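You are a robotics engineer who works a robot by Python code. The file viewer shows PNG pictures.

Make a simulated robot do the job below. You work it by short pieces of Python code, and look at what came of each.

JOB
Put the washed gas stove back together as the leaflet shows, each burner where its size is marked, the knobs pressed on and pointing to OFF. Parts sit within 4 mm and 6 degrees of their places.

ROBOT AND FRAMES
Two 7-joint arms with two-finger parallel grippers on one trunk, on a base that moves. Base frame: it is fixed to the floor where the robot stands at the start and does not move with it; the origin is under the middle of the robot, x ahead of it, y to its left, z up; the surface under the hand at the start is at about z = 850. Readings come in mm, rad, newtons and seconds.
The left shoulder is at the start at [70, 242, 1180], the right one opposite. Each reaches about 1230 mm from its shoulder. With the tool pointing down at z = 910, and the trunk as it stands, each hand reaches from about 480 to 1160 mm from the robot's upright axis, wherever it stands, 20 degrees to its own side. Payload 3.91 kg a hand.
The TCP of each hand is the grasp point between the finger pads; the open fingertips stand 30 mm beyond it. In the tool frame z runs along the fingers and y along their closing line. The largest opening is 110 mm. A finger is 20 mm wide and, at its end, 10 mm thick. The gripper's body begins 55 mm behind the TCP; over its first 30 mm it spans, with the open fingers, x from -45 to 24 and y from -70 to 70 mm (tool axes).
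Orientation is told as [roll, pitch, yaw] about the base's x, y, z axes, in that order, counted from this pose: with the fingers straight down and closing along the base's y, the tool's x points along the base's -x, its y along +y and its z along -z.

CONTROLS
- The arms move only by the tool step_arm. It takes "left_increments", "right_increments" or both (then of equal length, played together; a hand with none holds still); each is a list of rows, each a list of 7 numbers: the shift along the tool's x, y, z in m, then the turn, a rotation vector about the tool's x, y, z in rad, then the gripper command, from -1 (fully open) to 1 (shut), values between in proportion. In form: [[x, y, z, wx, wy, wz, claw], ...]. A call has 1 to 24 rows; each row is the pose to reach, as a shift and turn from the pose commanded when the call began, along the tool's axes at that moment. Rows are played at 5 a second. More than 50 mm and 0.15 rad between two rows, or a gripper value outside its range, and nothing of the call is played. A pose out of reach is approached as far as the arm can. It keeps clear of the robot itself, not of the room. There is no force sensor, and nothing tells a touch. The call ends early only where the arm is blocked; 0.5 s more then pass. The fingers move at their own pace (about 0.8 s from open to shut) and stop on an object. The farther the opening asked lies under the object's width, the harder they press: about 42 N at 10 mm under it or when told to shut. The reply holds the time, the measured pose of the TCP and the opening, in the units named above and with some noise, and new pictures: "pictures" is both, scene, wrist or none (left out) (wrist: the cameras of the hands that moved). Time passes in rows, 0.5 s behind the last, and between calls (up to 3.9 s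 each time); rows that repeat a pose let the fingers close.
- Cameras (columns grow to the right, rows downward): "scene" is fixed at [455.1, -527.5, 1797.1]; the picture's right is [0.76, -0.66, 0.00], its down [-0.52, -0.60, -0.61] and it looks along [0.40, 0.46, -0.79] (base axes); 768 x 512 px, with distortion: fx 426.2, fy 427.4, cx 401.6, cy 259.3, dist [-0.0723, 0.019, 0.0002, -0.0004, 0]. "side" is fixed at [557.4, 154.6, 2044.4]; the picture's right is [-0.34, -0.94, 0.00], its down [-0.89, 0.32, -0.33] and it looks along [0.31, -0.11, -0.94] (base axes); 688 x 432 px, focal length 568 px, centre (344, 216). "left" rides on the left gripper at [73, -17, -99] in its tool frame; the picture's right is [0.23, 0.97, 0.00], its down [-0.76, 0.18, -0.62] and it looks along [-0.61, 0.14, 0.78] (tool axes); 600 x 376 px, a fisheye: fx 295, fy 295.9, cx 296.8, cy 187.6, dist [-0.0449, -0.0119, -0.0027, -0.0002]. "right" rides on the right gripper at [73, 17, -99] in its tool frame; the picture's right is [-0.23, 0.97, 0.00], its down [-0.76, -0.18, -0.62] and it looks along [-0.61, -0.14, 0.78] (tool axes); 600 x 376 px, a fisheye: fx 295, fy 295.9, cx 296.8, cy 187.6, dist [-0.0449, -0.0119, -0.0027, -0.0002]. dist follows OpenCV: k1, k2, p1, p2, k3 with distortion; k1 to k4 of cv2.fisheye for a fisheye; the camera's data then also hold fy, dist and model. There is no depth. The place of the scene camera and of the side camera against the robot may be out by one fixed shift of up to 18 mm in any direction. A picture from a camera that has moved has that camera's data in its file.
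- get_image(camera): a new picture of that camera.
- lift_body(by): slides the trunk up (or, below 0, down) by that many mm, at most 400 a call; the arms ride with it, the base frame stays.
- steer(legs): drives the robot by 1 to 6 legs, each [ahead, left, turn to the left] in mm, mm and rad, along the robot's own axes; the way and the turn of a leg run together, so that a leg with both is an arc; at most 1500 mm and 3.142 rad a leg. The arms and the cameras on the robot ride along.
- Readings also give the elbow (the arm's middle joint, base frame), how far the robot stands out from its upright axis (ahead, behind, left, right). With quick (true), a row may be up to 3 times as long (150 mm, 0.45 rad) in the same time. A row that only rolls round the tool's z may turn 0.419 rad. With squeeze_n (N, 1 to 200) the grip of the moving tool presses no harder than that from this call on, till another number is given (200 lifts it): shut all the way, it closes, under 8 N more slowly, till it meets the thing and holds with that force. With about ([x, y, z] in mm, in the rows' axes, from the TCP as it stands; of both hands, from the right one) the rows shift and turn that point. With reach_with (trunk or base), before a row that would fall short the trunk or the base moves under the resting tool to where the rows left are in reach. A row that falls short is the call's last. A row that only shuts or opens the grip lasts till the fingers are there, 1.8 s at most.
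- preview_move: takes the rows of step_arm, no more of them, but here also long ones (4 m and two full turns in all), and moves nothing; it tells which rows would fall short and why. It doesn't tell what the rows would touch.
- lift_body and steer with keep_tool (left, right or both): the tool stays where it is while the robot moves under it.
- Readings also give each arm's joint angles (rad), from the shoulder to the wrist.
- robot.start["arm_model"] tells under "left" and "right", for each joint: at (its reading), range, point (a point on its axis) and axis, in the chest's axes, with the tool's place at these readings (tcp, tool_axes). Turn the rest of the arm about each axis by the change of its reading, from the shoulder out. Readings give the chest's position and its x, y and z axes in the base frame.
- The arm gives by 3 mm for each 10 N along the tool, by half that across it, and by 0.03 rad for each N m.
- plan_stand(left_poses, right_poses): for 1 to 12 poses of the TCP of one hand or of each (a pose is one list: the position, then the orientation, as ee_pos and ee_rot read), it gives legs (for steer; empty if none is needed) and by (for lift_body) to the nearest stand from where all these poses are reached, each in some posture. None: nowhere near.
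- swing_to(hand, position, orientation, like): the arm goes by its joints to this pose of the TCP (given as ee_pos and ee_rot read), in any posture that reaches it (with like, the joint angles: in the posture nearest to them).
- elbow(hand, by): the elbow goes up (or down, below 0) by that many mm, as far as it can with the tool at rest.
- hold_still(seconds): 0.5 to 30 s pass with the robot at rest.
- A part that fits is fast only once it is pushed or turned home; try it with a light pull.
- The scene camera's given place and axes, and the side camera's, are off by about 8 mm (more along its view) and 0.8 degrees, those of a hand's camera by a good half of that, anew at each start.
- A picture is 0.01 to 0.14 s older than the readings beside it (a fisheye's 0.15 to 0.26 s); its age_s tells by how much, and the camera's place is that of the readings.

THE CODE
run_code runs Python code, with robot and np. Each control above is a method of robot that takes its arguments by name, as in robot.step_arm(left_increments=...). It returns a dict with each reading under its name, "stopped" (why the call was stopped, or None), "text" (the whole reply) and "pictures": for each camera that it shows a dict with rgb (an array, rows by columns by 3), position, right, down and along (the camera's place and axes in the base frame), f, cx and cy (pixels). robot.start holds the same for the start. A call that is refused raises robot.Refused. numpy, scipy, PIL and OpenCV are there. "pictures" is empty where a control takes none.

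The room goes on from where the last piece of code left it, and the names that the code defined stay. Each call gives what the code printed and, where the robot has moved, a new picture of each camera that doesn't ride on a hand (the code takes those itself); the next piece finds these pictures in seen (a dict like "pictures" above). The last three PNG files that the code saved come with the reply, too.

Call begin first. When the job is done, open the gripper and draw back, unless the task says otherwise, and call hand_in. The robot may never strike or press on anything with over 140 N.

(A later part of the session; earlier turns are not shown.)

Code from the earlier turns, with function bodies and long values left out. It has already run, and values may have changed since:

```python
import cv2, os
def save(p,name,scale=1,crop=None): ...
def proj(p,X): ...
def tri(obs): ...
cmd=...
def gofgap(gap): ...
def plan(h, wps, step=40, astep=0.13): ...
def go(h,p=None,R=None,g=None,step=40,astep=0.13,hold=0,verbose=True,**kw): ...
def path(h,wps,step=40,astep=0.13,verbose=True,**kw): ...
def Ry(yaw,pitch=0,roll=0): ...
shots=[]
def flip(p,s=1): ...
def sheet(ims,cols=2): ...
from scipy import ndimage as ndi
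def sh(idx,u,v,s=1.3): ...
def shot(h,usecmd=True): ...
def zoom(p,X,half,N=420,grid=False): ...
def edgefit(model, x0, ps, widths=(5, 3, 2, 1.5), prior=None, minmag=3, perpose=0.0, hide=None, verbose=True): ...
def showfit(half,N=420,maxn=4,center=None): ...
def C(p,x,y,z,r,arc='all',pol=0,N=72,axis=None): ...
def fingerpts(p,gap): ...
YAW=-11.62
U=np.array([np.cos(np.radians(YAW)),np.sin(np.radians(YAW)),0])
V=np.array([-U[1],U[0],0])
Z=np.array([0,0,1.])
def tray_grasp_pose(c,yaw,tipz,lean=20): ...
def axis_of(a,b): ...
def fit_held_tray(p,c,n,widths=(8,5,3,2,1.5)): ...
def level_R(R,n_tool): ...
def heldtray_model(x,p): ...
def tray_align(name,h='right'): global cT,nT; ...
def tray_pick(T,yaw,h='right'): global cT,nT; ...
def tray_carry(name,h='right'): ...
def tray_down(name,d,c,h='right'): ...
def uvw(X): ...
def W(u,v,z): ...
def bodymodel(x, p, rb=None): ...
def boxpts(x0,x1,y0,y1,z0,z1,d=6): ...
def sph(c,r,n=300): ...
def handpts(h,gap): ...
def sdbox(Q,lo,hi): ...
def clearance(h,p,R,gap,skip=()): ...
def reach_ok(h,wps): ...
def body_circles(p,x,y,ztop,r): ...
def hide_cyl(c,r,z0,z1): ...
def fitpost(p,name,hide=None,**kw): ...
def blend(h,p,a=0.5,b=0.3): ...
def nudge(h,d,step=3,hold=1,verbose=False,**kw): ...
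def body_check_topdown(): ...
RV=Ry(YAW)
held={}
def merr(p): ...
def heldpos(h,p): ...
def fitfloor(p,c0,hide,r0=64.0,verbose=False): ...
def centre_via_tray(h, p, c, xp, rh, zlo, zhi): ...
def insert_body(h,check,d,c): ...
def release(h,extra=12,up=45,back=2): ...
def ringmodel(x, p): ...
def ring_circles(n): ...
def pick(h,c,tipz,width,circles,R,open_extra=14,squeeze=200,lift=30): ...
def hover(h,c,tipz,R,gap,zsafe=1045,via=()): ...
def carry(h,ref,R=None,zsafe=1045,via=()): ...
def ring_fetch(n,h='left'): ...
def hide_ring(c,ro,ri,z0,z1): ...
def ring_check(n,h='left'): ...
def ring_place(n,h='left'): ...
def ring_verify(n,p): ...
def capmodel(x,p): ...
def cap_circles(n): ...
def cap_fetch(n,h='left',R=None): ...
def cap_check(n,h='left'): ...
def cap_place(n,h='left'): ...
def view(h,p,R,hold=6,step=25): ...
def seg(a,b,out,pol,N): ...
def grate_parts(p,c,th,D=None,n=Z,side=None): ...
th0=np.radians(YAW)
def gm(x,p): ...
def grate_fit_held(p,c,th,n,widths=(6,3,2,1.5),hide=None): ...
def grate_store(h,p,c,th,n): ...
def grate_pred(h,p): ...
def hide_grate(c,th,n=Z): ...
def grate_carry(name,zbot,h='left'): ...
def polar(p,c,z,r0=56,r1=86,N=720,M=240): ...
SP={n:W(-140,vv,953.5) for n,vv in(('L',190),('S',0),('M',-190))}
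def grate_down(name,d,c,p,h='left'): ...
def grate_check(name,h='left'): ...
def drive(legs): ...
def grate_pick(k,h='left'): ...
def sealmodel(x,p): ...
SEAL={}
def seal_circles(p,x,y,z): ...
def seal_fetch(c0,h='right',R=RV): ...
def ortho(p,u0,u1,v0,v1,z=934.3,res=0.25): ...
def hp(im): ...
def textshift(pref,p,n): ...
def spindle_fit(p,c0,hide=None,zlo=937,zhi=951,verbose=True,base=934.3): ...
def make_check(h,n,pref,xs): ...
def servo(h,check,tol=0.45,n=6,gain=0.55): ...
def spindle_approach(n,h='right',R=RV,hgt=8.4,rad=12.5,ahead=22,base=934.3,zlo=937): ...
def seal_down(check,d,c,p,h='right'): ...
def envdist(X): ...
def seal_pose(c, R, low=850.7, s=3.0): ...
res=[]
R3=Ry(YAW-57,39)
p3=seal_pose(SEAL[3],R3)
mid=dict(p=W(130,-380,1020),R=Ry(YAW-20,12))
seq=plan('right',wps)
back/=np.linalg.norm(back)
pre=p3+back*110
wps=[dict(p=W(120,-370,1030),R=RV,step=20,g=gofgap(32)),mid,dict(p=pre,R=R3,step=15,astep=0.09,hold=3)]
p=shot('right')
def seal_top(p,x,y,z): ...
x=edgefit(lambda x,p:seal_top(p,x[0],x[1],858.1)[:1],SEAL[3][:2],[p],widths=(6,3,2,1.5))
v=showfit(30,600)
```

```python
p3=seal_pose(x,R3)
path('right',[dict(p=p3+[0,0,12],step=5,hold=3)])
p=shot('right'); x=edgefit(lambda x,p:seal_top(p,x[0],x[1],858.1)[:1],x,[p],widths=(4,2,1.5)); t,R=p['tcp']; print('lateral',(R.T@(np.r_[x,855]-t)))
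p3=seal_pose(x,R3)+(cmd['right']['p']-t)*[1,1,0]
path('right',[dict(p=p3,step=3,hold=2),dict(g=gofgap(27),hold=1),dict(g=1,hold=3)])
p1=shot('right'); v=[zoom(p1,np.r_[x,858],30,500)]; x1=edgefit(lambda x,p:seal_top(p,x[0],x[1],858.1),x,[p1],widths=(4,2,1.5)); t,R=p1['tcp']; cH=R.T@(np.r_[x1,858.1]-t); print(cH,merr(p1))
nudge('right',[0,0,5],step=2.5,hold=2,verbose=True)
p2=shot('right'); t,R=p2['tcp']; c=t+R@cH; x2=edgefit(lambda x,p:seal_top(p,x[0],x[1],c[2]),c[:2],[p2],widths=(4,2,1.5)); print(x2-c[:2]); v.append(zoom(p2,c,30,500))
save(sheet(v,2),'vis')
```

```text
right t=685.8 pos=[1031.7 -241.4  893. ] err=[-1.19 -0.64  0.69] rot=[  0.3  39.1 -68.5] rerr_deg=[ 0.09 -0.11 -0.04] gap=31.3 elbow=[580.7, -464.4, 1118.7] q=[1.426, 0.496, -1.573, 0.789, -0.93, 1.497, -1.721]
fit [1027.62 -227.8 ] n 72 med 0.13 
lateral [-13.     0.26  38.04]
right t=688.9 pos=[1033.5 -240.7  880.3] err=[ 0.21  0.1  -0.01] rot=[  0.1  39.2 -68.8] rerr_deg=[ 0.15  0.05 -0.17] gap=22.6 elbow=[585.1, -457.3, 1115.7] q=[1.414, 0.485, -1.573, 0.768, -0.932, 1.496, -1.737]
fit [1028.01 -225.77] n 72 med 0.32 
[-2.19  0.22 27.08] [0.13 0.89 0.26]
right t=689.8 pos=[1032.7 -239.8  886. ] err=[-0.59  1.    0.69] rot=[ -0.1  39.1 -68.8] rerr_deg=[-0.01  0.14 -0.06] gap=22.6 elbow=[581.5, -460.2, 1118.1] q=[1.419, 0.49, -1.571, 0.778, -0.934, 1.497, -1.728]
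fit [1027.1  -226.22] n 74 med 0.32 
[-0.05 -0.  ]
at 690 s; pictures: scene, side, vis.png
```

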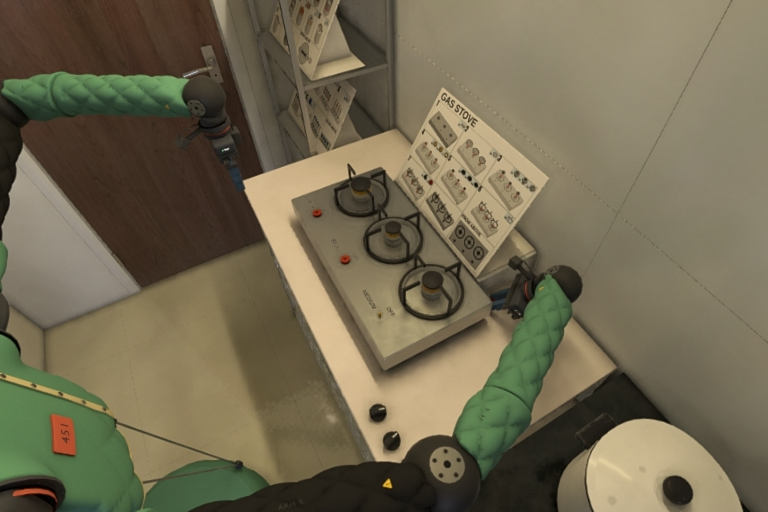

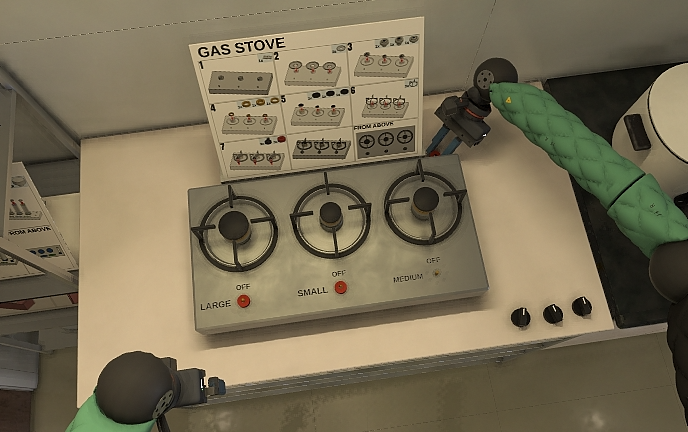

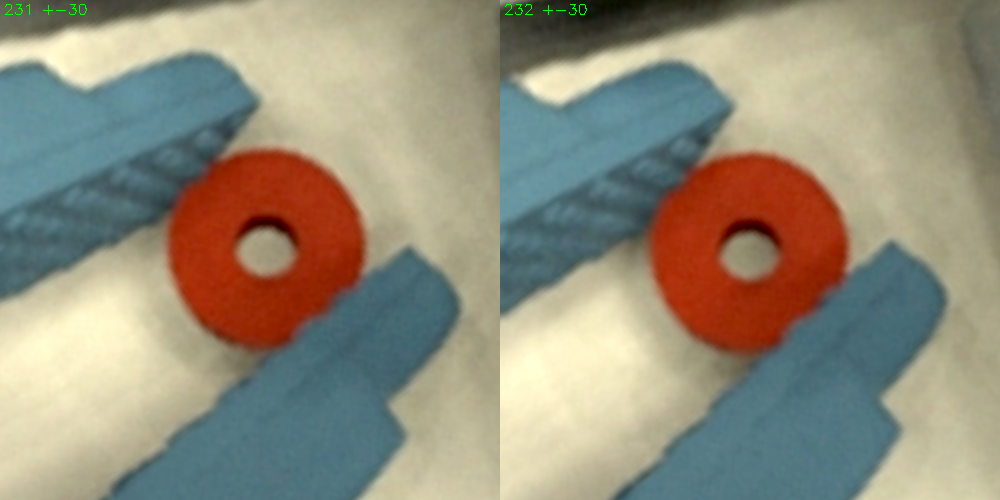

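```python
p0=cmd['right']['p'].copy()
wps=[dict(p=p0-V*100+U*6+Z*3,R=R3,step=12),dict(p=p0-V*122-U*15,R=R3,step=10,hold=3)]
seq=plan('right',wps); print(min([clearance('right',a,b,24,skip=[('finger','table')])[0] for a,b,g in seq])); assert reach_ok('right',wps)
path('right',wps)
p=shot('right'); t,R=p['tcp']; c=t+R@cH; x2=edgefit(lambda x,p:seal_top(p,x[0],x[1],c[2]),c[:2],[p],widths=(4,2,1.5)); print('drift',x2-c[:2],c)
nudge('right',[0,0,858.1-c[2]],step=1.5,hold=2)
pc=cmd['right']['p']
path('right',[dict(g=gofgap(34),hold=3),dict(p=pc+[0,0,20],step=5),dict(p=pc+[0,0,130]-U*40+V*20,step=20),dict(p=W(110,-380,1030),R=RV,step=20,astep=0.1,hold=2)])
c3=np.r_[x2,858.1]; print(uvw(c3))
p=shot('right'); blend('right',p,0.7,0.5)
x=edgefit(lambda x,p:seal_circles(p,x[0],x[1],858.1),c3[:2],[p],widths=(8,4,2,1.5)); v=showfit(30,500)
save(sheet(v,1),'vis')
```

```text
(np.float64(13.0), ('finger', 'stove'))
right t=693.1 pos=[ 994.1 -356.8  885.9] err=[0.08 0.48 0.59] rot=[ -0.1  39.1 -68.8] rerr_deg=[ 0.11  0.09 -0.1 ] gap=22.6 elbow=[537.0, -541.8, 1125.3] q=[1.428, 0.66, -1.599, 0.878, -0.911, 1.531, -1.792]
fit [ 988.56 -342.57] n 79 med 0.16 
drift [-0.13 -0.  ] [ 988.69 -342.56  863.32]
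right t=701.0 pos=[ 966.4 -341.1 1030.7] err=[0.09 0.37 0.7 ] rot=[ -0.2   0.3 -11.6] rerr_deg=[-0.17  0.33 -0.01] gap=33.5 elbow=[515.9, -578.6, 1240.5] q=[1.702, 0.742, -1.717, 1.314, -1.466, 1.538, -2.372]
[ 132.02 -376.59  858.1 ]
fit [ 986.67 -343.82] n 96 med 0.12
at 701 s; pictures: scene, side, vis.png
```

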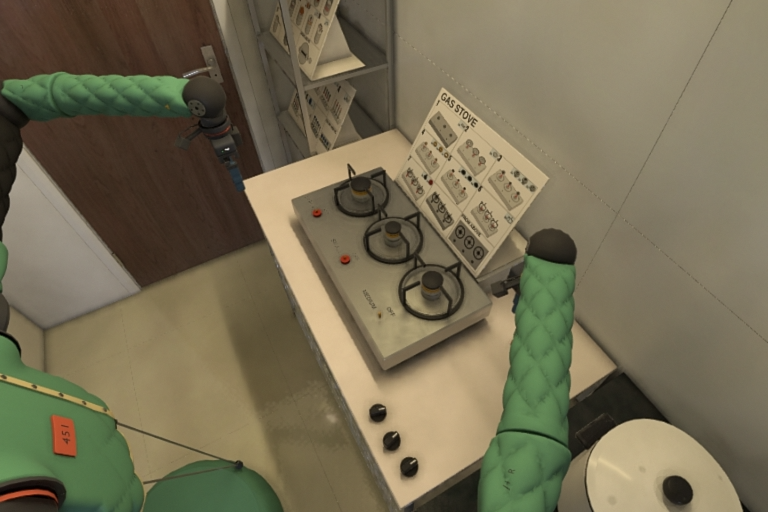

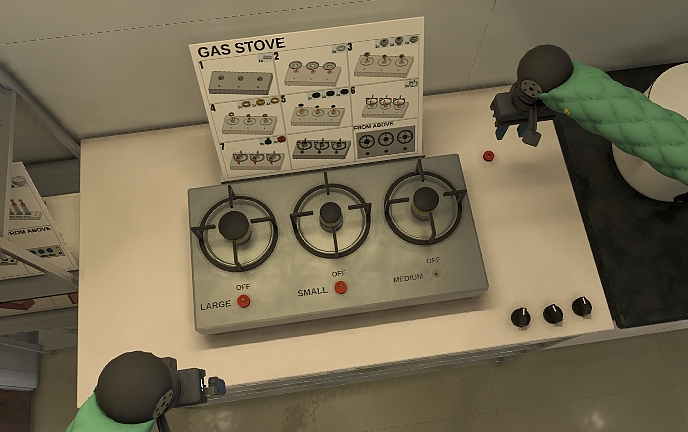

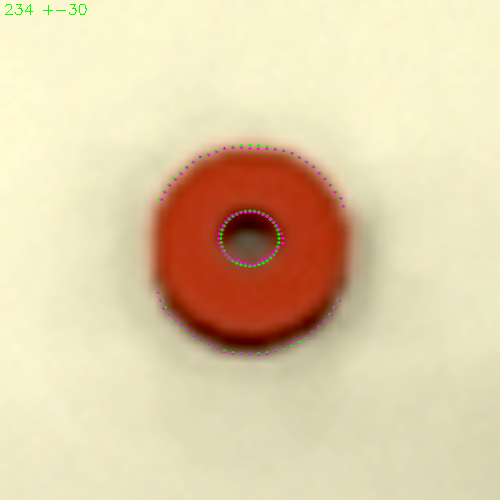

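```python
v=seal_fetch(x)[2:]
path('right',[dict(p=cmd['right']['p']+[0,0,100],step=25),dict(p=W(-125,-377,1030),step=30)],verbose=False)
check,d,c,p,v2=spindle_approach('M'); v+=v2
ok,v2=seal_down(check,d,c,p); save(sheet(v+v2,2),'vis')
```

```text
[(np.float64(18.4), ('body', 'stove')), (np.float64(51.9), ('finger', 'stove')), (np.float64(61.6), ('cam', 'stove'))]
right t=704.9 pos=[ 987.5 -344.1  908.6] err=[ 0.83 -0.28 -1.4 ] rot=[ -0.1   0.  -11.5] rerr_deg=[-0.11  0.02  0.1 ] gap=35.8 elbow=[531.8, -559.7, 1185.5] q=[1.576, 0.696, -1.744, 1.229, -1.515, 1.405, -2.41]
fit [ 987.58 -344.36] n 96 med 0.13 
fit [ 987.03 -344.08  859.35] n 96 med 0.12 
right t=709.0 pos=[ 988.6 -343.5  880.9] err=[ 1.02  0.86 -0.4 ] rot=[ -0.2  -0.1 -11.5] rerr_deg=[-0.18 -0.02  0.16] gap=21.5 elbow=[533.9, -558.4, 1169.6] q=[1.543, 0.689, -1.745, 1.211, -1.527, 1.375, -2.417]
fit [ 988.08 -344.07] n 71 med 0.17 
in hand [-0.1   0.14 22.81] err [ 0.56  0.3  -0.59]
right t=710.3 pos=[ 988.9 -344.5  911.9] err=[ 1.32 -0.14  0.6 ] rot=[ -0.1  -0.1 -11.5] rerr_deg=[-0.12 -0.03  0.16] gap=21.5 elbow=[534.6, -561.9, 1183.3] q=[1.571, 0.698, -1.733, 1.223, -1.518, 1.41, -2.416]
fit [ 987.64 -343.46  890.14] n 41 med 0.12 
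free fit - expected [-0.63  0.35  1.23]
fit [ 988.27 -343.85] n 42 med 0.26 
slip [ 0.   -0.04]
right t=717.7 pos=[ 780.6 -108.8  987.9] err=[-0.52  0.72 -0.81] rot=[  0.3  -0.1 -11.6] rerr_deg=[ 0.26 -0.17 -0.01] gap=21.5 elbow=[534.8, -553.9, 1233.2] q=[1.672, 0.679, -1.716, 1.841, -1.524, 1.464, -1.782]
fit [ 758.94 -104.31] n 38 med 0.35 
spindle off [-0.76  0.7   0.3 ]
ref z 965.3 d(U,V) [-0.08  0.76] match 0.99 err [ 0.95 -0.3   0.09]
ref z 964.7 d(U,V) [ 0.24 -0.05] match 0.98 err [-0.25 -0.79 -0.81]
ref z 956.7 d(U,V) [-0.47 -0.51] match 0.98 err [ 0.73 -1.2  -0.05]
err change [ 0.99 -0.41  0.76]
fit [ 759.6  -104.52] n 61 med 0.25 
held drift [0.07 0.07]
ref z 942.8 d(U,V) [ 0.27 -0.13] match 0.97 err [-0.45 -1.27  2.58]
err change [-0.19 -0.48  3.39]
at 726 s; pictures: scene, side, vis.png
```

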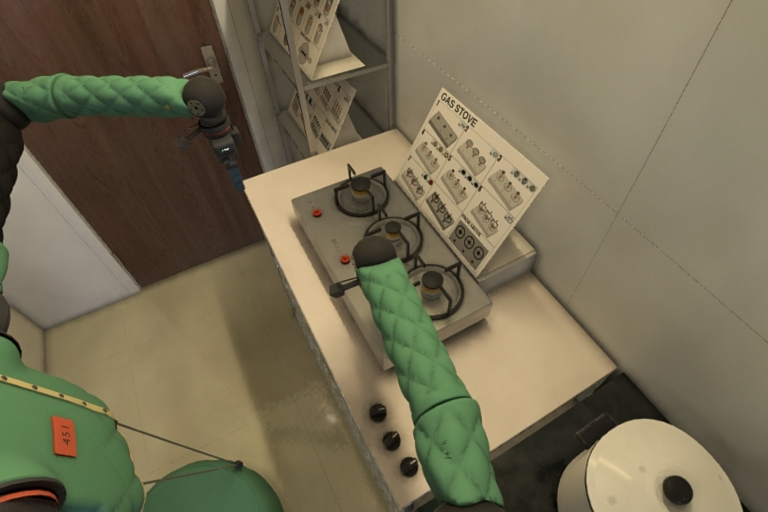

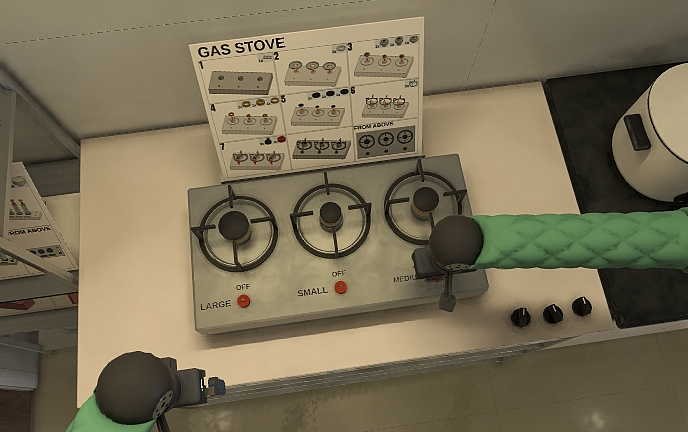

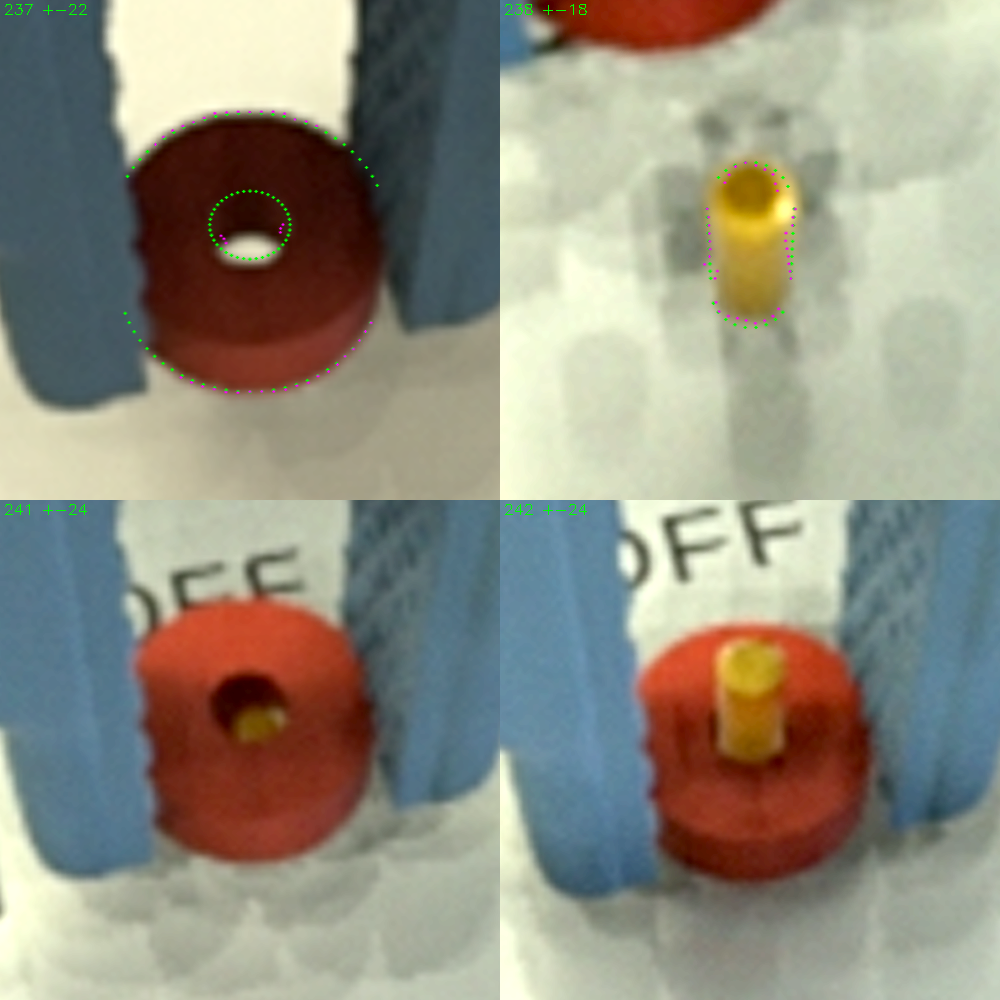

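```python
p=release('right',extra=12,up=50,back=2.0)
go('right',W(-200,-300,1030),RV,verbose=False)
pk=[view('right',W(-200,-410,975),RV),view('right',W(-240,-430,975),Ry(YAW-70))]
K0={1:tri([sh(201,323,370),sh(202,1087,345)])[0],2:tri([sh(201,429,349),sh(202,1196,325)])[0],3:tri([sh(201,513,319),sh(202,1285,295)])[0]}
print({k:uvw(x) for k,x in K0.items()})
v=[]
for q in(shots[201],pk[0],pk[1]):
    for k in(1,2,3): v.append(zoom(q,[*K0[k][:2],863],28,420))
save(sheet(v,3),'vis')
```

```text
244 [-0.87 -1.36 -1.25] [358.3, -717.0, 1218.6] [1.679, 1.131, -1.751, 2.154, -1.581, 1.473, -1.918]
245 [ 0.92 -0.04 -0.2 ] [324.2, -730.7, 1213.2] [1.66, 1.201, -1.737, 2.248, -1.609, 1.482, -0.67]
{1: array([-241.56, -360.77,  855.51]), 2: array([-240.34, -428.87,  853.34]), 3: array([-234.62, -490.96,  855.33])}
at 736 s; pictures: scene, side, vis.png
```

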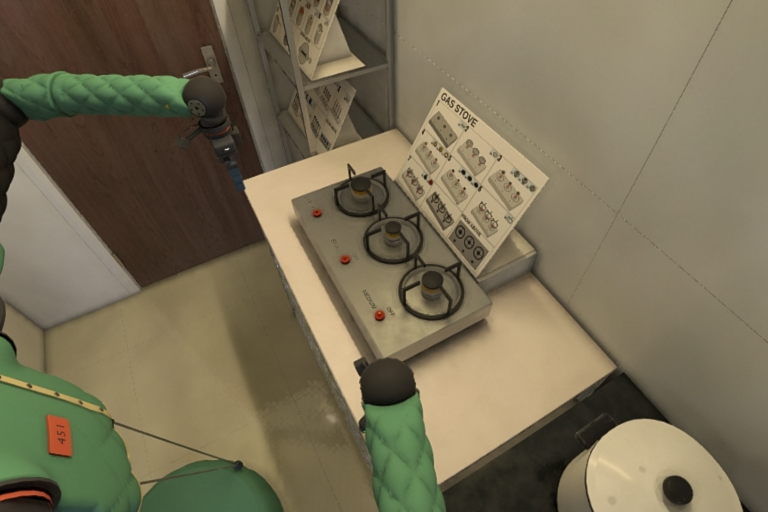

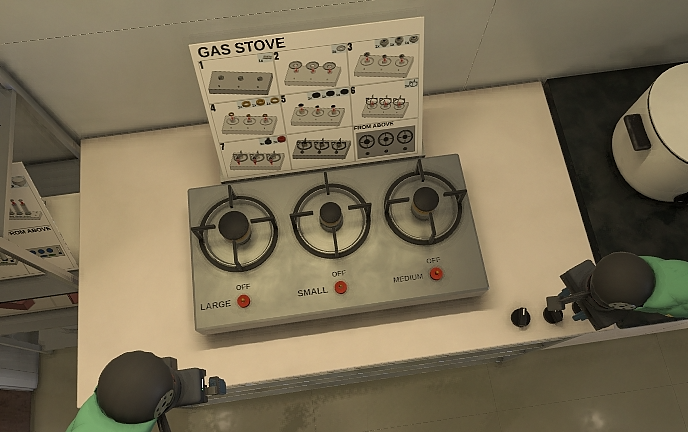

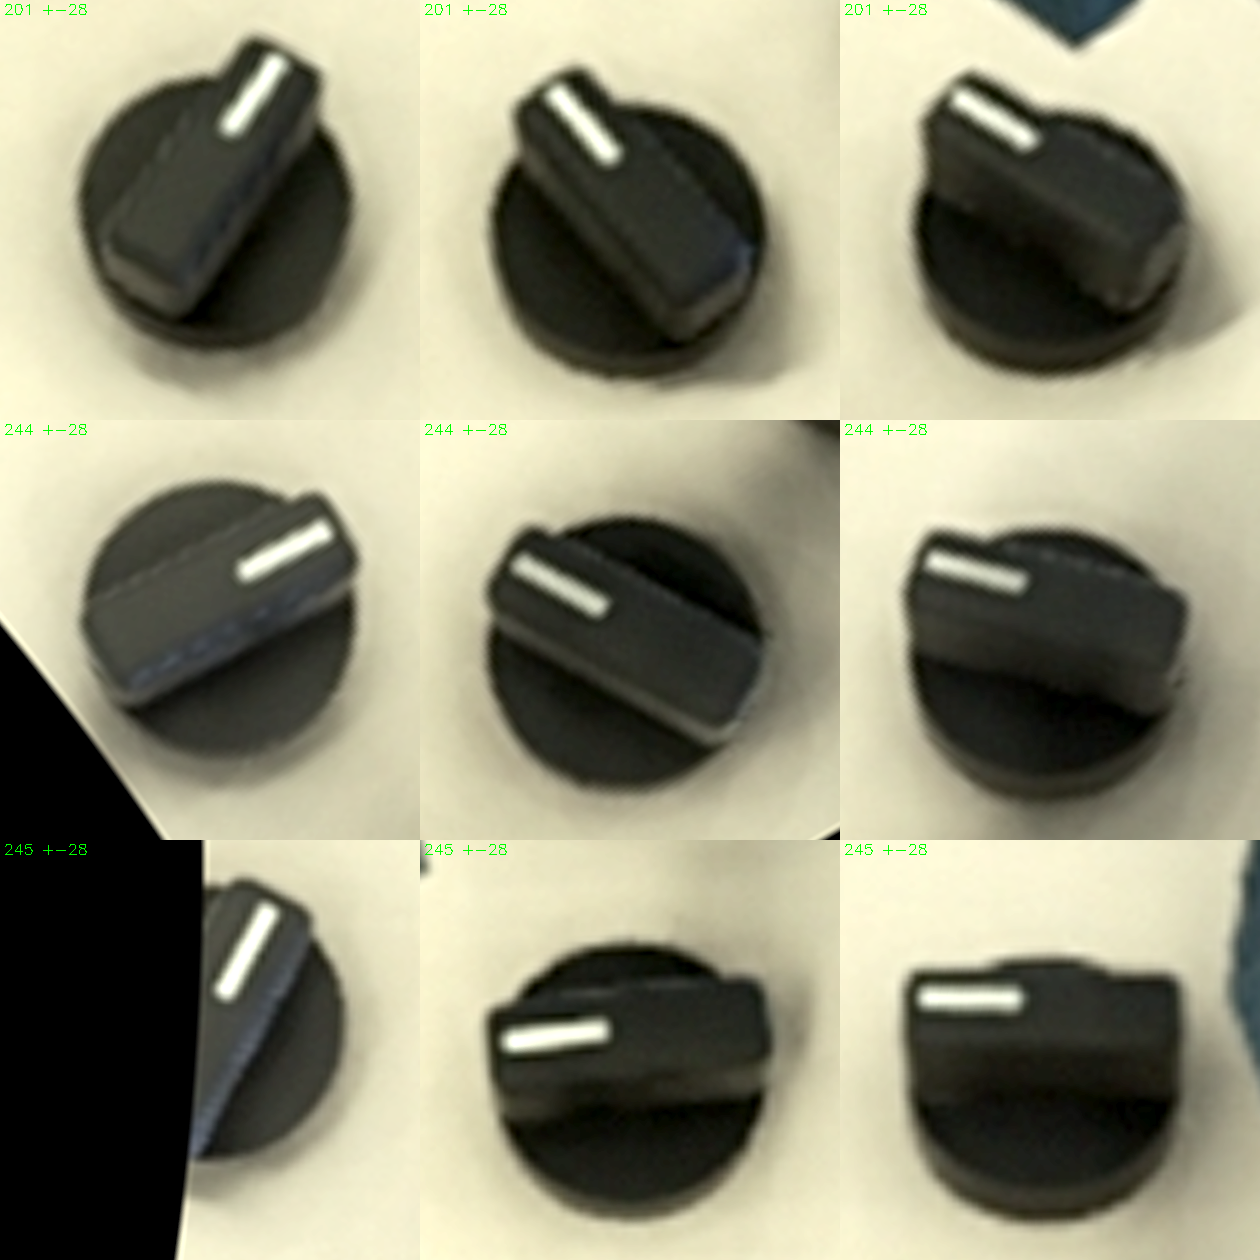

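```python
KD=np.array([18.0,10.,27.,3.,16.,1.3])  # base r, base h, top h, line start, line end, line half width
def knob_parts(p,c,th,D=None,base=True):
    r,hb,ht,l0,l1,lw=KD if D is None else D; c=np.array(c,float); e=np.array([np.cos(th),np.sin(th),0]); l=np.cross(Z,e); T=c+Z*ht
    out=[seg(T+e*(l0+1.5)+l*s*lw,T+e*(l1-1.5)+l*s*lw,l*s,-1,10) for s in(-1,1)]+[seg(T+e*l1-l*0.3,T+e*l1+l*0.3,e,-1,3),seg(T+e*l0-l*0.3,T+e*l0+l*0.3,-e,-1,3)]
    if base: out+=[C(p,c[0],c[1],c[2],r,(-80,80),1,96),C(p,c[0],c[1],c[2]+hb,r,(100,260),1,72)]
    return out
def hide_bar(c,th):
    def f(p):
        e=np.array([np.cos(th),np.sin(th),0]); l=np.cross(Z,e); m=np.zeros((376,600),np.uint8)
        P=[c+e*a*17+l*b*6.5+Z*z for a in(-1,1) for b in(-1,1) for z in(10,27)]
        cv2.fillConvexPoly(m,cv2.convexHull(np.round(proj(p,np.array(P))).astype(np.int32)),1); return m
    return f
def line_guess(p,c):
    im=ortho(p,*(uvw(c)[0]+np.array([-20,20])),*(uvw(c)[1]+np.array([-20,20])),z=c[2]+KD[2]).mean(2)
    lab,nl=ndi.label(im>0.5*(np.percentile(im,10)+np.percentile(im,95)))
    best=None
    for i in range(1,nl+1):
        m=lab==i
        if m[0].any() or m[-1].any() or m[:,0].any() or m[:,-1].any() or m.sum()<150: continue
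        yy,xx=np.nonzero(m); P=np.c_[20-yy*0.25,20-xx*0.25]; w,vv=np.linalg.eigh(np.cov(P.T)); d=vv[:,1]*np.sign(vv[0,1]); best=np.arctan2(d[1],d[0])
    return best+th0
KN={};v=[]
for k in(1,2,3):
    c0=np.array([*K0[k][:2],850.]); pl=[shots[i] for i in(201,202,244,19)]+([shots[245]] if k>1 else [])+([shots[31]] if k==3 else [])
    x=edgefit(lambda x,p:[C(p,x[0],x[1],850,x[2],(-80,80),1,96)],[c0[0],c0[1],18],pl,widths=(8,4,2),verbose=False); c0[:2]=x[:2]
    t0=line_guess(shots[244],c0); print(k,np.degrees(t0)-YAW)
    x=edgefit(lambda x,p:knob_parts(p,[x[0],x[1],x[2]],x[3]/15,x[4:]),[*c0,t0*15,*KD],pl,widths=(3,2,1.2),perpose=0.6); KN[k]=x; print(uvw(x[:3]),np.degrees(x[3]/15)-YAW); v+=showfit(28,400,3)
save(sheet(v,3),'vis')
```

```text
1 -16.596683541529174
fit [ 629.63 -251.82  848.74   -7.37   18.82    9.77   26.27    2.79   15.55    1.24] n 372 med 0.09 dp [[0.2, 0.4, 0.1], [0.1, 0.3, 0.2], [0.2, -0.7, -0.1], [-0.5, -0.0, -0.3]]
[-237.83 -360.    848.74] -16.52072946711322
2 12.948767514348019
fit [ 613.56 -317.95  848.3     0.22   18.75   10.03   26.04    2.82   15.7     1.29] n 458 med 0.1 dp [[0.3, 0.4, -0.0], [-0.0, 0.3, 0.1], [0.2, -0.7, 0.2], [-0.5, 0.2, -0.2], [-0.0, -0.2, 0.0]]
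[-240.25 -428.01  848.3 ] 12.447295501465051
3 5.035545855546549
fit [ 607.06 -380.73  849.25   -2.02   18.66   10.13   26.01    2.93   15.64    1.34] n 528 med 0.15 dp [[0.5, 0.5, 0.0], [0.1, 0.2, 0.2], [0.3, -0.6, 0.3], [-0.3, 0.6, -0.2], [-0.2, -0.2, 0.1], [-0.4, -0.5, -0.3]]
[-233.98 -490.82  849.25] 3.913840563010096
at 736 s; pictures: vis.png
```

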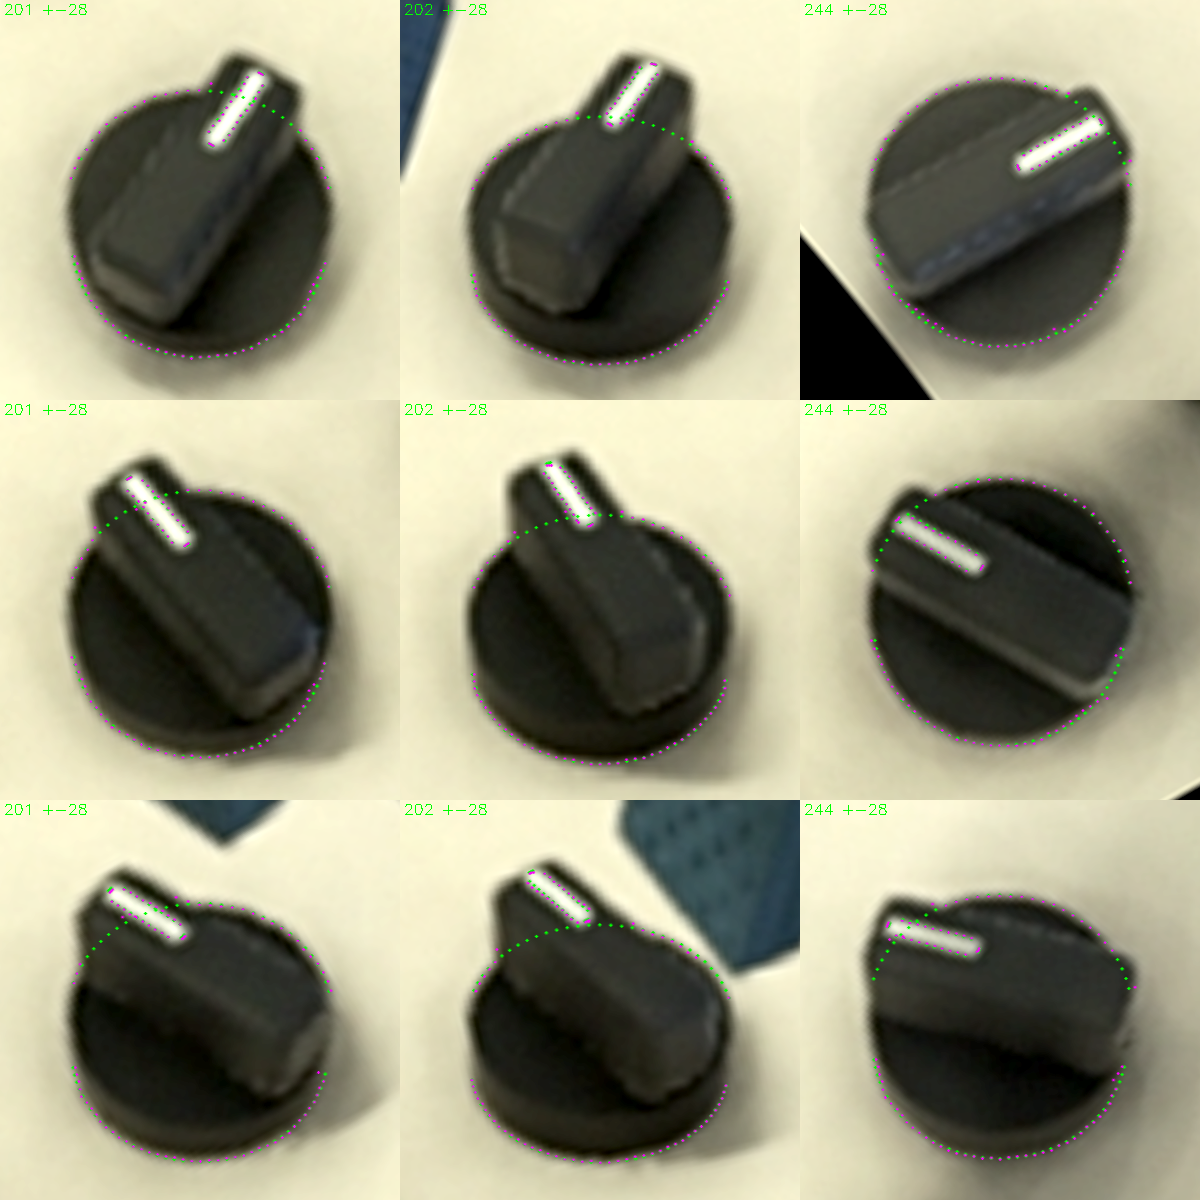

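```python
KD=np.array([18.75,10.,26.1,2.85,15.63,1.29])
im=[]
for i,v0 in((7,190),(24,0),(23,-190)):
    o=ortho(shots[i],-165,-95,v0-35,v0+35,res=0.2); cv2.line(o,(175,0),(175,349),(0,255,0),1); im.append(o)
save(sheet(im,3),'off')
REF={}
for n,i in(('L',206),('S',220),('M',238)):
    q=shots[i]; t,R=q['tcp']; REF[n]=(q,spindle_fit(q,SP[n],hide=hide_cyl(t+R@[0,0,23.3],12.5,t[2]-32,t[2]-23)))
def knob_fit(p,c,th,freez=False,widths=(4,2,1.2)):
    if freez: x=edgefit(lambda x,p:knob_parts(p,x[:3],x[3]/15),[*c,th*15],[p],widths=widths); return x[:3],x[3]/15
    x=edgefit(lambda x,p:knob_parts(p,[x[0],x[1],c[2]],x[2]/15),[c[0],c[1],th*15],[p],widths=widths); return np.r_[x[:2],c[2]],x[2]/15
def knob_pick(k,h='right'):
    c=np.array([*KN[k][:2],849.2]); th=KN[k][3]/15; R=Ry(np.degrees(th))
    p=hover(h,c,895,R,26,zsafe=1030)
    c1,th=knob_fit(p,c,th,widths=(6,3,2,1.2)); v=showfit(30,500); cz,_=knob_fit(p,c1,th,True); assert np.linalg.norm(c1-c)<3.5
    c=c1; R=Ry(np.degrees(th)); pg=np.array([c[0],c[1],c[2]+10+1.0+30])
    path(h,[dict(p=pg+[0,0,18],R=R,step=8),dict(p=pg,step=4,hold=2),dict(g=gofgap(17),hold=1),dict(g=1,hold=3)])
    p=shot(h); c,th=knob_fit(p,c,th); t,Rr=p['tcp']; cH=Rr.T@(c-t); print('in hand',cH,'err',merr(p))
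    nudge(h,[0,0,25],step=6,hold=3,verbose=True)
    p=shot(h); t,Rr=p['tcp']; c2=t+Rr@cH; cz,_=knob_fit(p,c2,th,True); print('free - expected',cz-c2)
    c3,th=knob_fit(p,c2,th); print('slip',c3-c2); v+=showfit(30,500)
    held[h]=dict(c=Rr.T@(c3-t),e=Rr.T@np.array([np.cos(th),np.sin(th),0]),width=13); print(held[h])
    return v
v=knob_pick(1); save(sheet(v,2),'vis')
```

```text
fit [835.7  267.95] n 38 med 0.28 
fit [797.46  80.46] n 38 med 0.28 
fit [ 758.94 -104.31] n 38 med 0.35 
right t=740.9 pos=[ 630.5 -253.7  924.4] err=[ 0.87 -1.88 -0.6 ] rot=[  0.1   0.1 -27.9] rerr_deg=[ 0.13 -0.    0.24] gap=26.3 elbow=[395.9, -692.8, 1194.3] q=[1.574, 1.054, -1.745, 2.213, -1.679, 1.428, -1.485]
fit [ 628.97 -252.01   -7.45] n 83 med 0.15 
fit [ 629.01 -252.05  849.05   -7.42] n 83 med 0.14 
right t=744.6 pos=[ 629.6 -251.8  891.4] err=[0.63 0.21 1.2 ] rot=[ -0.1   0.  -28.4] rerr_deg=[-0.1   0.05  0.03] gap=11.4 elbow=[397.9, -690.3, 1181.1] q=[1.517, 1.042, -1.766, 2.196, -1.742, 1.389, -1.471]
fit [ 630.03 -252.11   -7.26] n 51 med 0.09 
in hand [-0.77  0.19 41.62] err [0.51 0.19 0.94]
right t=746.3 pos=[ 630.  -252.2  916. ] err=[ 1.03 -0.19  0.8 ] rot=[ -0.1   0.  -28.4] rerr_deg=[-0.1   0.05  0.03] gap=11.4 elbow=[397.9, -694.0, 1192.5] q=[1.541, 1.049, -1.742, 2.208, -1.705, 1.419, -1.473]
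fit [ 629.99 -251.89  874.48   -7.05] n 51 med 0.07 
free - expected [-0.23  0.11  0.52]
fit [ 630.16 -252.03   -7.12] n 51 med 0.09 
slip [-0.06 -0.03  0.  ]
{'c': array([-0.73,  0.13, 41.62]), 'e': array([-1.  ,  0.02, -0.  ]), 'width': 13}
at 746 s; pictures: scene, side, off.png, vis.png
```

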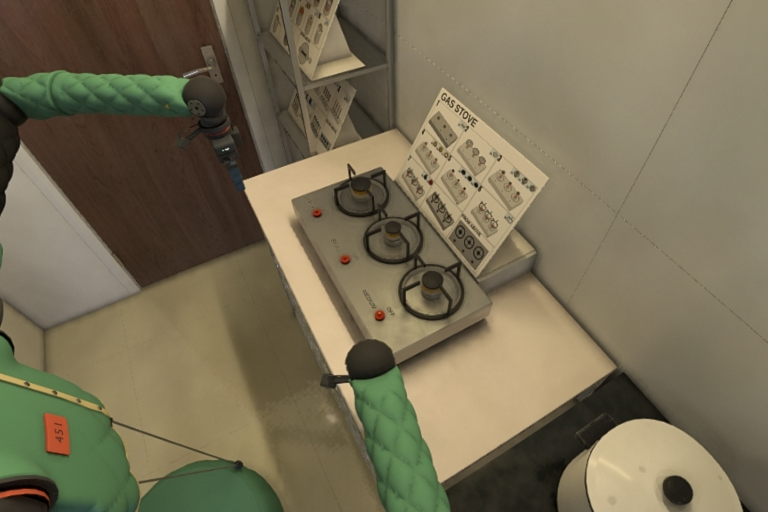

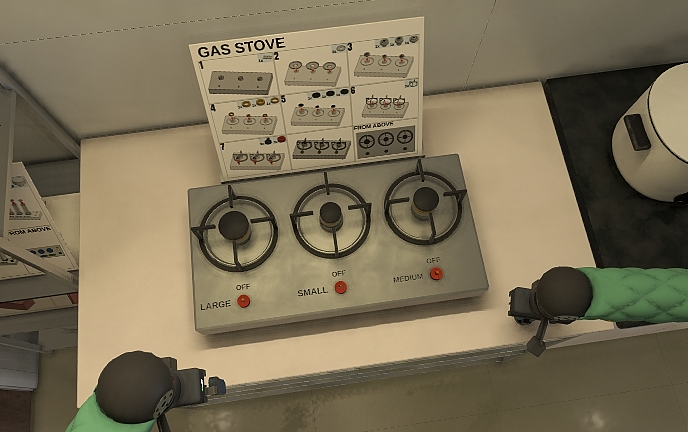

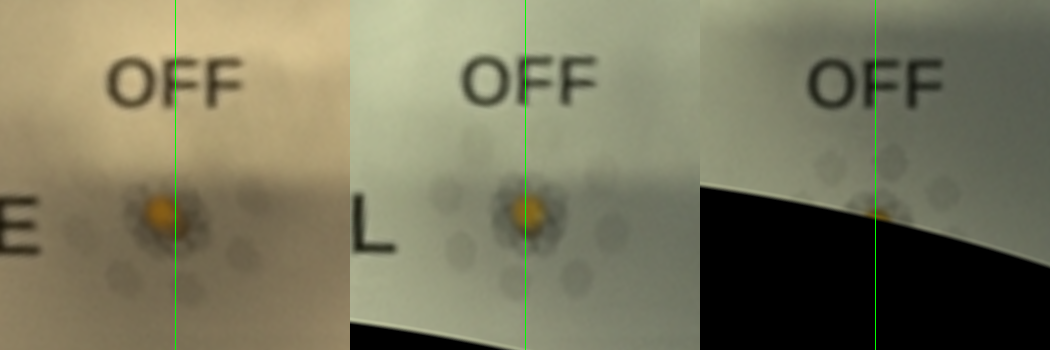

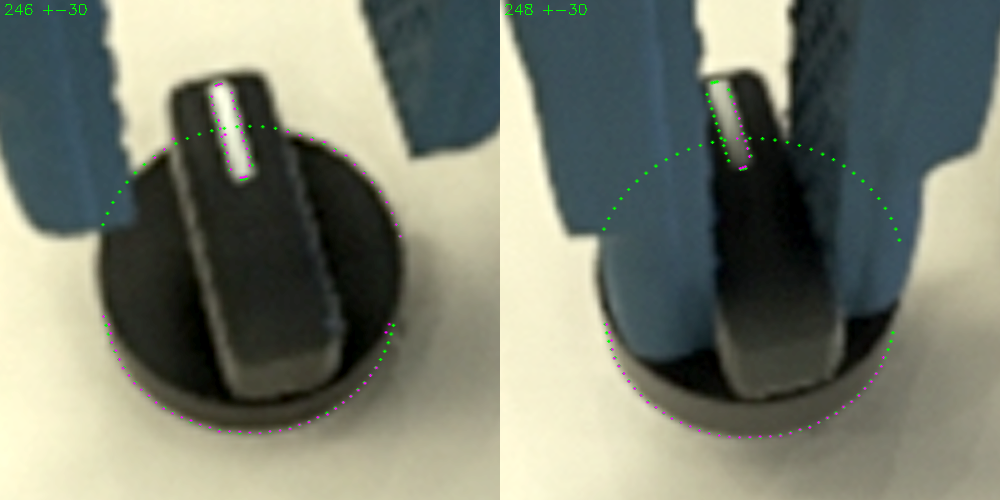

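```python
def make_check2(h,n):
    pref,xs=REF[n]
    def check(usecmd=True):
        p=shot(h,usecmd); t,R=p['tcp']; c=t+R@held[h]['c']; s,q=textshift(pref,p,n)
        d=xs+s-c+0.2*U; d[2]=0; print('knob bottom z',round(c[2],1),'d(U,V)',np.array([d@U,d@V]),'match',round(float(q),2),'err',merr(p)); return d,c,p
    return check
def knob_approach(n,h='right'):
    carry(h,SP[n]+U*30+[0,0,4.5],RV,zsafe=1040)
    p=shot(h); t,Rr=p['tcp']; c=t+Rr@held[h]['c']; c2,th=knob_fit(p,c,th0); print('drift',c2-c,np.degrees(th)-YAW)
    pref,xs0=REF[n]; s,q=textshift(pref,p,n)
    xs=spindle_fit(p,xs0+s,hide=hide_cyl(c,19.5,c[2],c[2]+10),base=None,zlo=944); v=showfit(24,500); print('direct - via text',xs-(xs0+s))
    blend(h,p,0.7,0.3); check=make_check2(h,n)
    nudge(h,np.r_[(xs0+s)[:2]-c[:2],0],step=5,hold=5)
    d,c,p=servo(h,check,tol=0.55,gain=0.7)
    return check,d,c,p,v
check,d,c,p,v=knob_approach('L'); e0=merr(p)
for zt in(951,948):
    nudge('right',d*0.3+[0,0,zt-(cmd['right']['p'][2]-41.6+e0[2]*0.6)],step=1,hold=2)
    d,c,p=check(False); print('err change',merr(p)-e0); c2,th=knob_fit(p,c,th0,True); print('knob fit',c2,c2-c); d*=0
    v.append(zoom(p,c,30,500))
save(sheet(v,3),'vis')
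```

```text
right t=754.4 pos=[866.2 262.4 999.5] err=[ 1.32  1.22 -0.12] rot=[ -0.1   0.2 -11.9] rerr_deg=[-0.08  0.19 -0.24] gap=11.4 elbow=[631.0, -187.0, 1221.6] q=[1.599, -0.023, -1.632, 1.161, -1.525, 1.52, -1.751]
fit [866.06 262.52  -2.92] n 50 med 0.18 
drift [0.05 0.   0.  ] 0.4517359373986629
fit [835.52 267.28] n 29 med 0.13 
direct - via text [ 0.6  -0.53  0.  ]
knob bottom z 957.5 d(U,V) [0.38 0.52] match 0.99 err [-0.23 -0.76 -0.8 ]
knob bottom z 957.9 d(U,V) [-0.04  0.09] match 0.99 err [ 0.74 -0.55 -0.15]
knob bottom z 951.3 d(U,V) [-0.08 -0.1 ] match 0.99 err [ 0.55 -1.21  0.23]
err change [-0.19 -0.66  0.38]
fit [835.58 267.13 951.8   -2.93] n 55 med 0.18 
knob fit [835.58 267.13 951.8 ] [-0.2   0.15  0.51]
knob bottom z 948.5 d(U,V) [-0.2   0.83] match 0.99 err [ 0.19 -1.22  0.41]
err change [-0.55 -0.67  0.56]
fit [835.25 267.04 949.04  -2.79] n 53 med 0.08 
knob fit [835.25 267.04 949.04] [-0.16  0.13  0.57]
at 761 s; pictures: scene, side, vis.png
```

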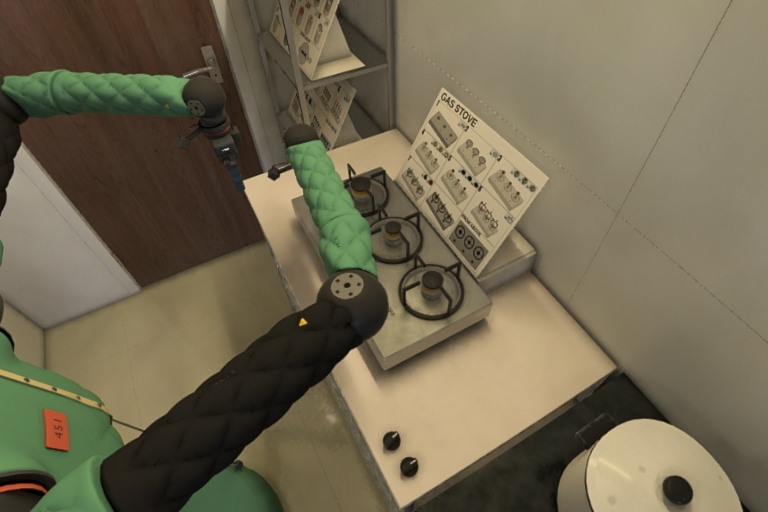

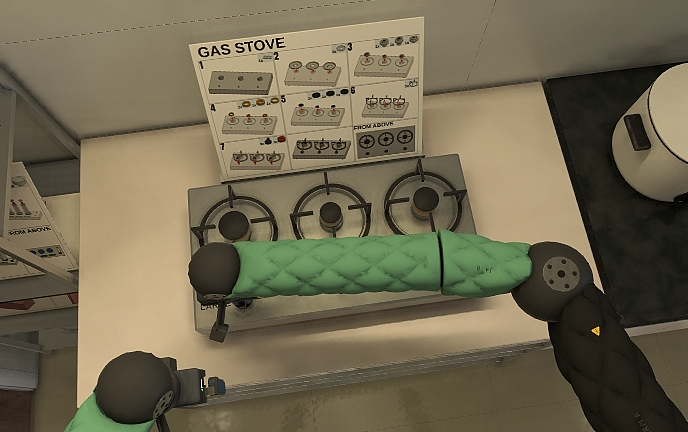

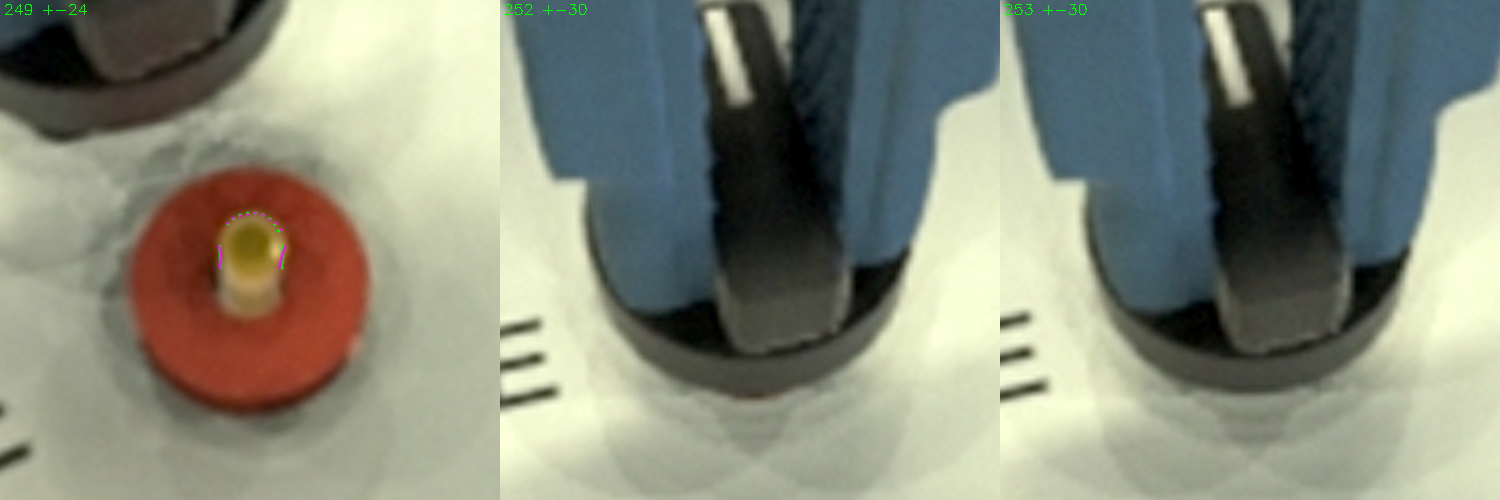

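```python
def press(h,check,e0,maxlag=10,stepz=3,n=9):
    v=[]
    for i in range(n):
        nudge(h,[0,0,-stepz],step=1,hold=1)
        d,c,p=check(False); lag=(merr(p)-e0)[2]
        x=edgefit(lambda x,p:knob_parts(p,x[:3],th0),c,[p],widths=(4,2,1.2),verbose=False)
        print('   lag',round(lag,1),'~N',round(lag*10/3),'knob z fit',round(x[2],1),'slip',round(x[2]-c[2],1),'cmd z',round(cmd[h]['p'][2],1))
        if lag>maxlag: break
    return c,p
c,p=press('right',check,e0); save(zoom(p,c+[0,0,8],34,600),'vis')
```

```text
knob bottom z 944.6 d(U,V) [-0.49  0.28] match 0.99 err [ 0.4  -0.65 -0.45]
   lag -0.3 ~N -1 knob z fit 944.9 slip 0.3 cmd z 986.7
knob bottom z 943.6 d(U,V) [0.7  0.58] match 0.98 err [ 0.5  -0.36  1.54]
   lag 1.7 ~N 6 knob z fit 944.1 slip 0.5 cmd z 983.7
knob bottom z 943.6 d(U,V) [-0.07  0.36] match 0.99 err [ 0.58 -0.35  4.53]
   lag 4.7 ~N 16 knob z fit 944.0 slip 0.4 cmd z 980.7
knob bottom z 943.6 d(U,V) [-0.07  0.34] match 0.99 err [ 0.59 -0.35  7.52]
   lag 7.7 ~N 26 knob z fit 943.9 slip 0.3 cmd z 977.7
knob bottom z 944.1 d(U,V) [0.22 0.44] match 0.99 err [ 0.59 -0.75 11.06]
   lag 11.2 ~N 37 knob z fit 944.4 slip 0.3 cmd z 974.7
at 766 s; pictures: scene, side, vis.png
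```

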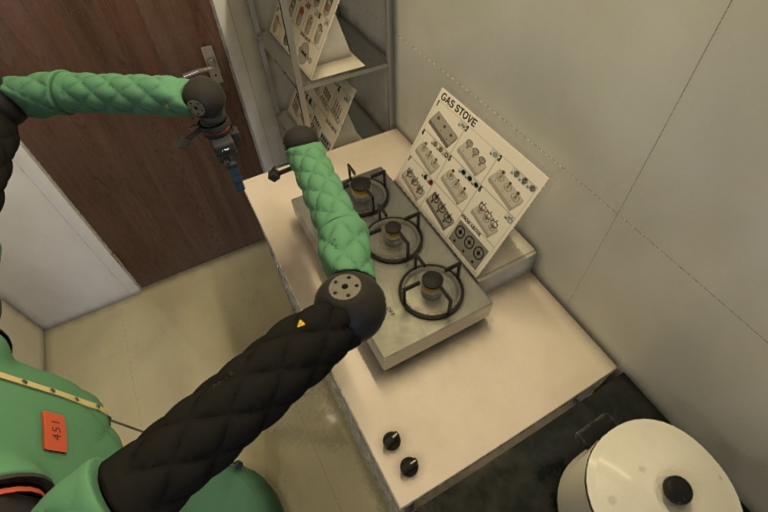

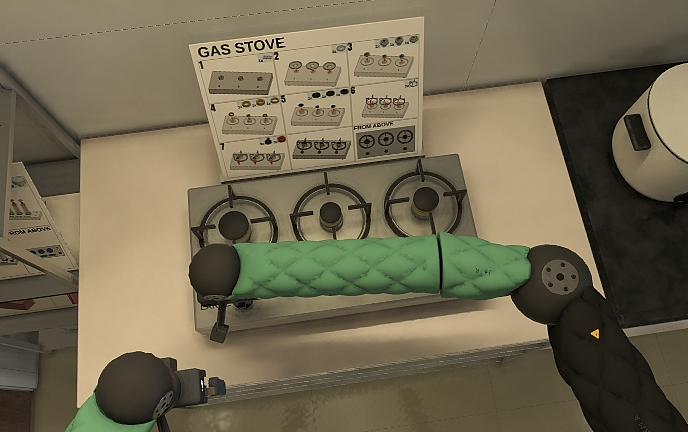

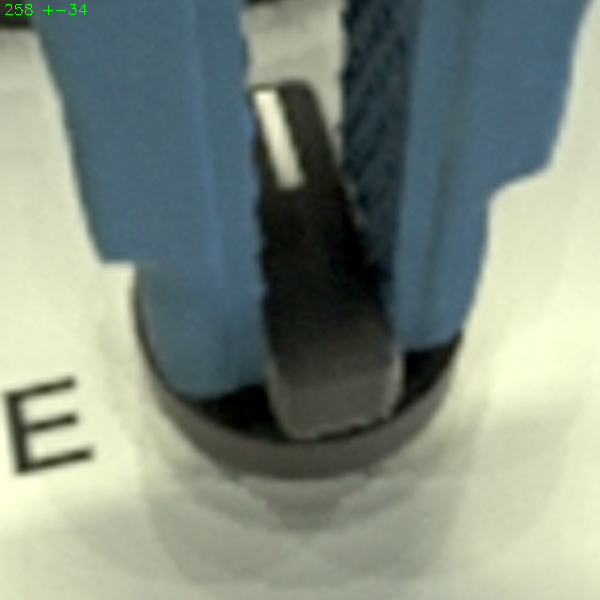

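```python
def pull(h,check,e0,zstop,steps=(0,1.5,3)):
    for s in steps:
        go(h,np.r_[cmd[h]['p'][:2],zstop+held[h]['c'][2]-e0[2]+s],step=1.5,hold=3,verbose=False)
        d,c,p=check(False); lag=(merr(p)-e0)[2]
        x=edgefit(lambda x,p:knob_parts(p,x[:3],th0),c,[p],widths=(4,2,1.2),verbose=False)
        print('   pull',s,'lag',round(lag,1),'knob z fit',round(x[2],1),'slip',round(x[2]-c[2],1))
    return c,p
c,p=pull('right',check,e0,943.7)
```

```text
knob bottom z 944.1 d(U,V) [0.24 0.45] match 0.98 err [ 0.51 -0.81  0.28]
   pull 0 lag 0.4 knob z fit 944.5 slip 0.4
knob bottom z 944.2 d(U,V) [0.26 0.49] match 0.98 err [ 0.52 -0.8  -1.17]
   pull 1.5 lag -1.0 knob z fit 944.5 slip 0.4
knob bottom z 944.2 d(U,V) [0.26 0.48] match 0.98 err [ 0.51 -0.85 -2.67]
   pull 3 lag -2.5 knob z fit 944.6 slip 0.4
at 770 s; pictures: scene, side
```

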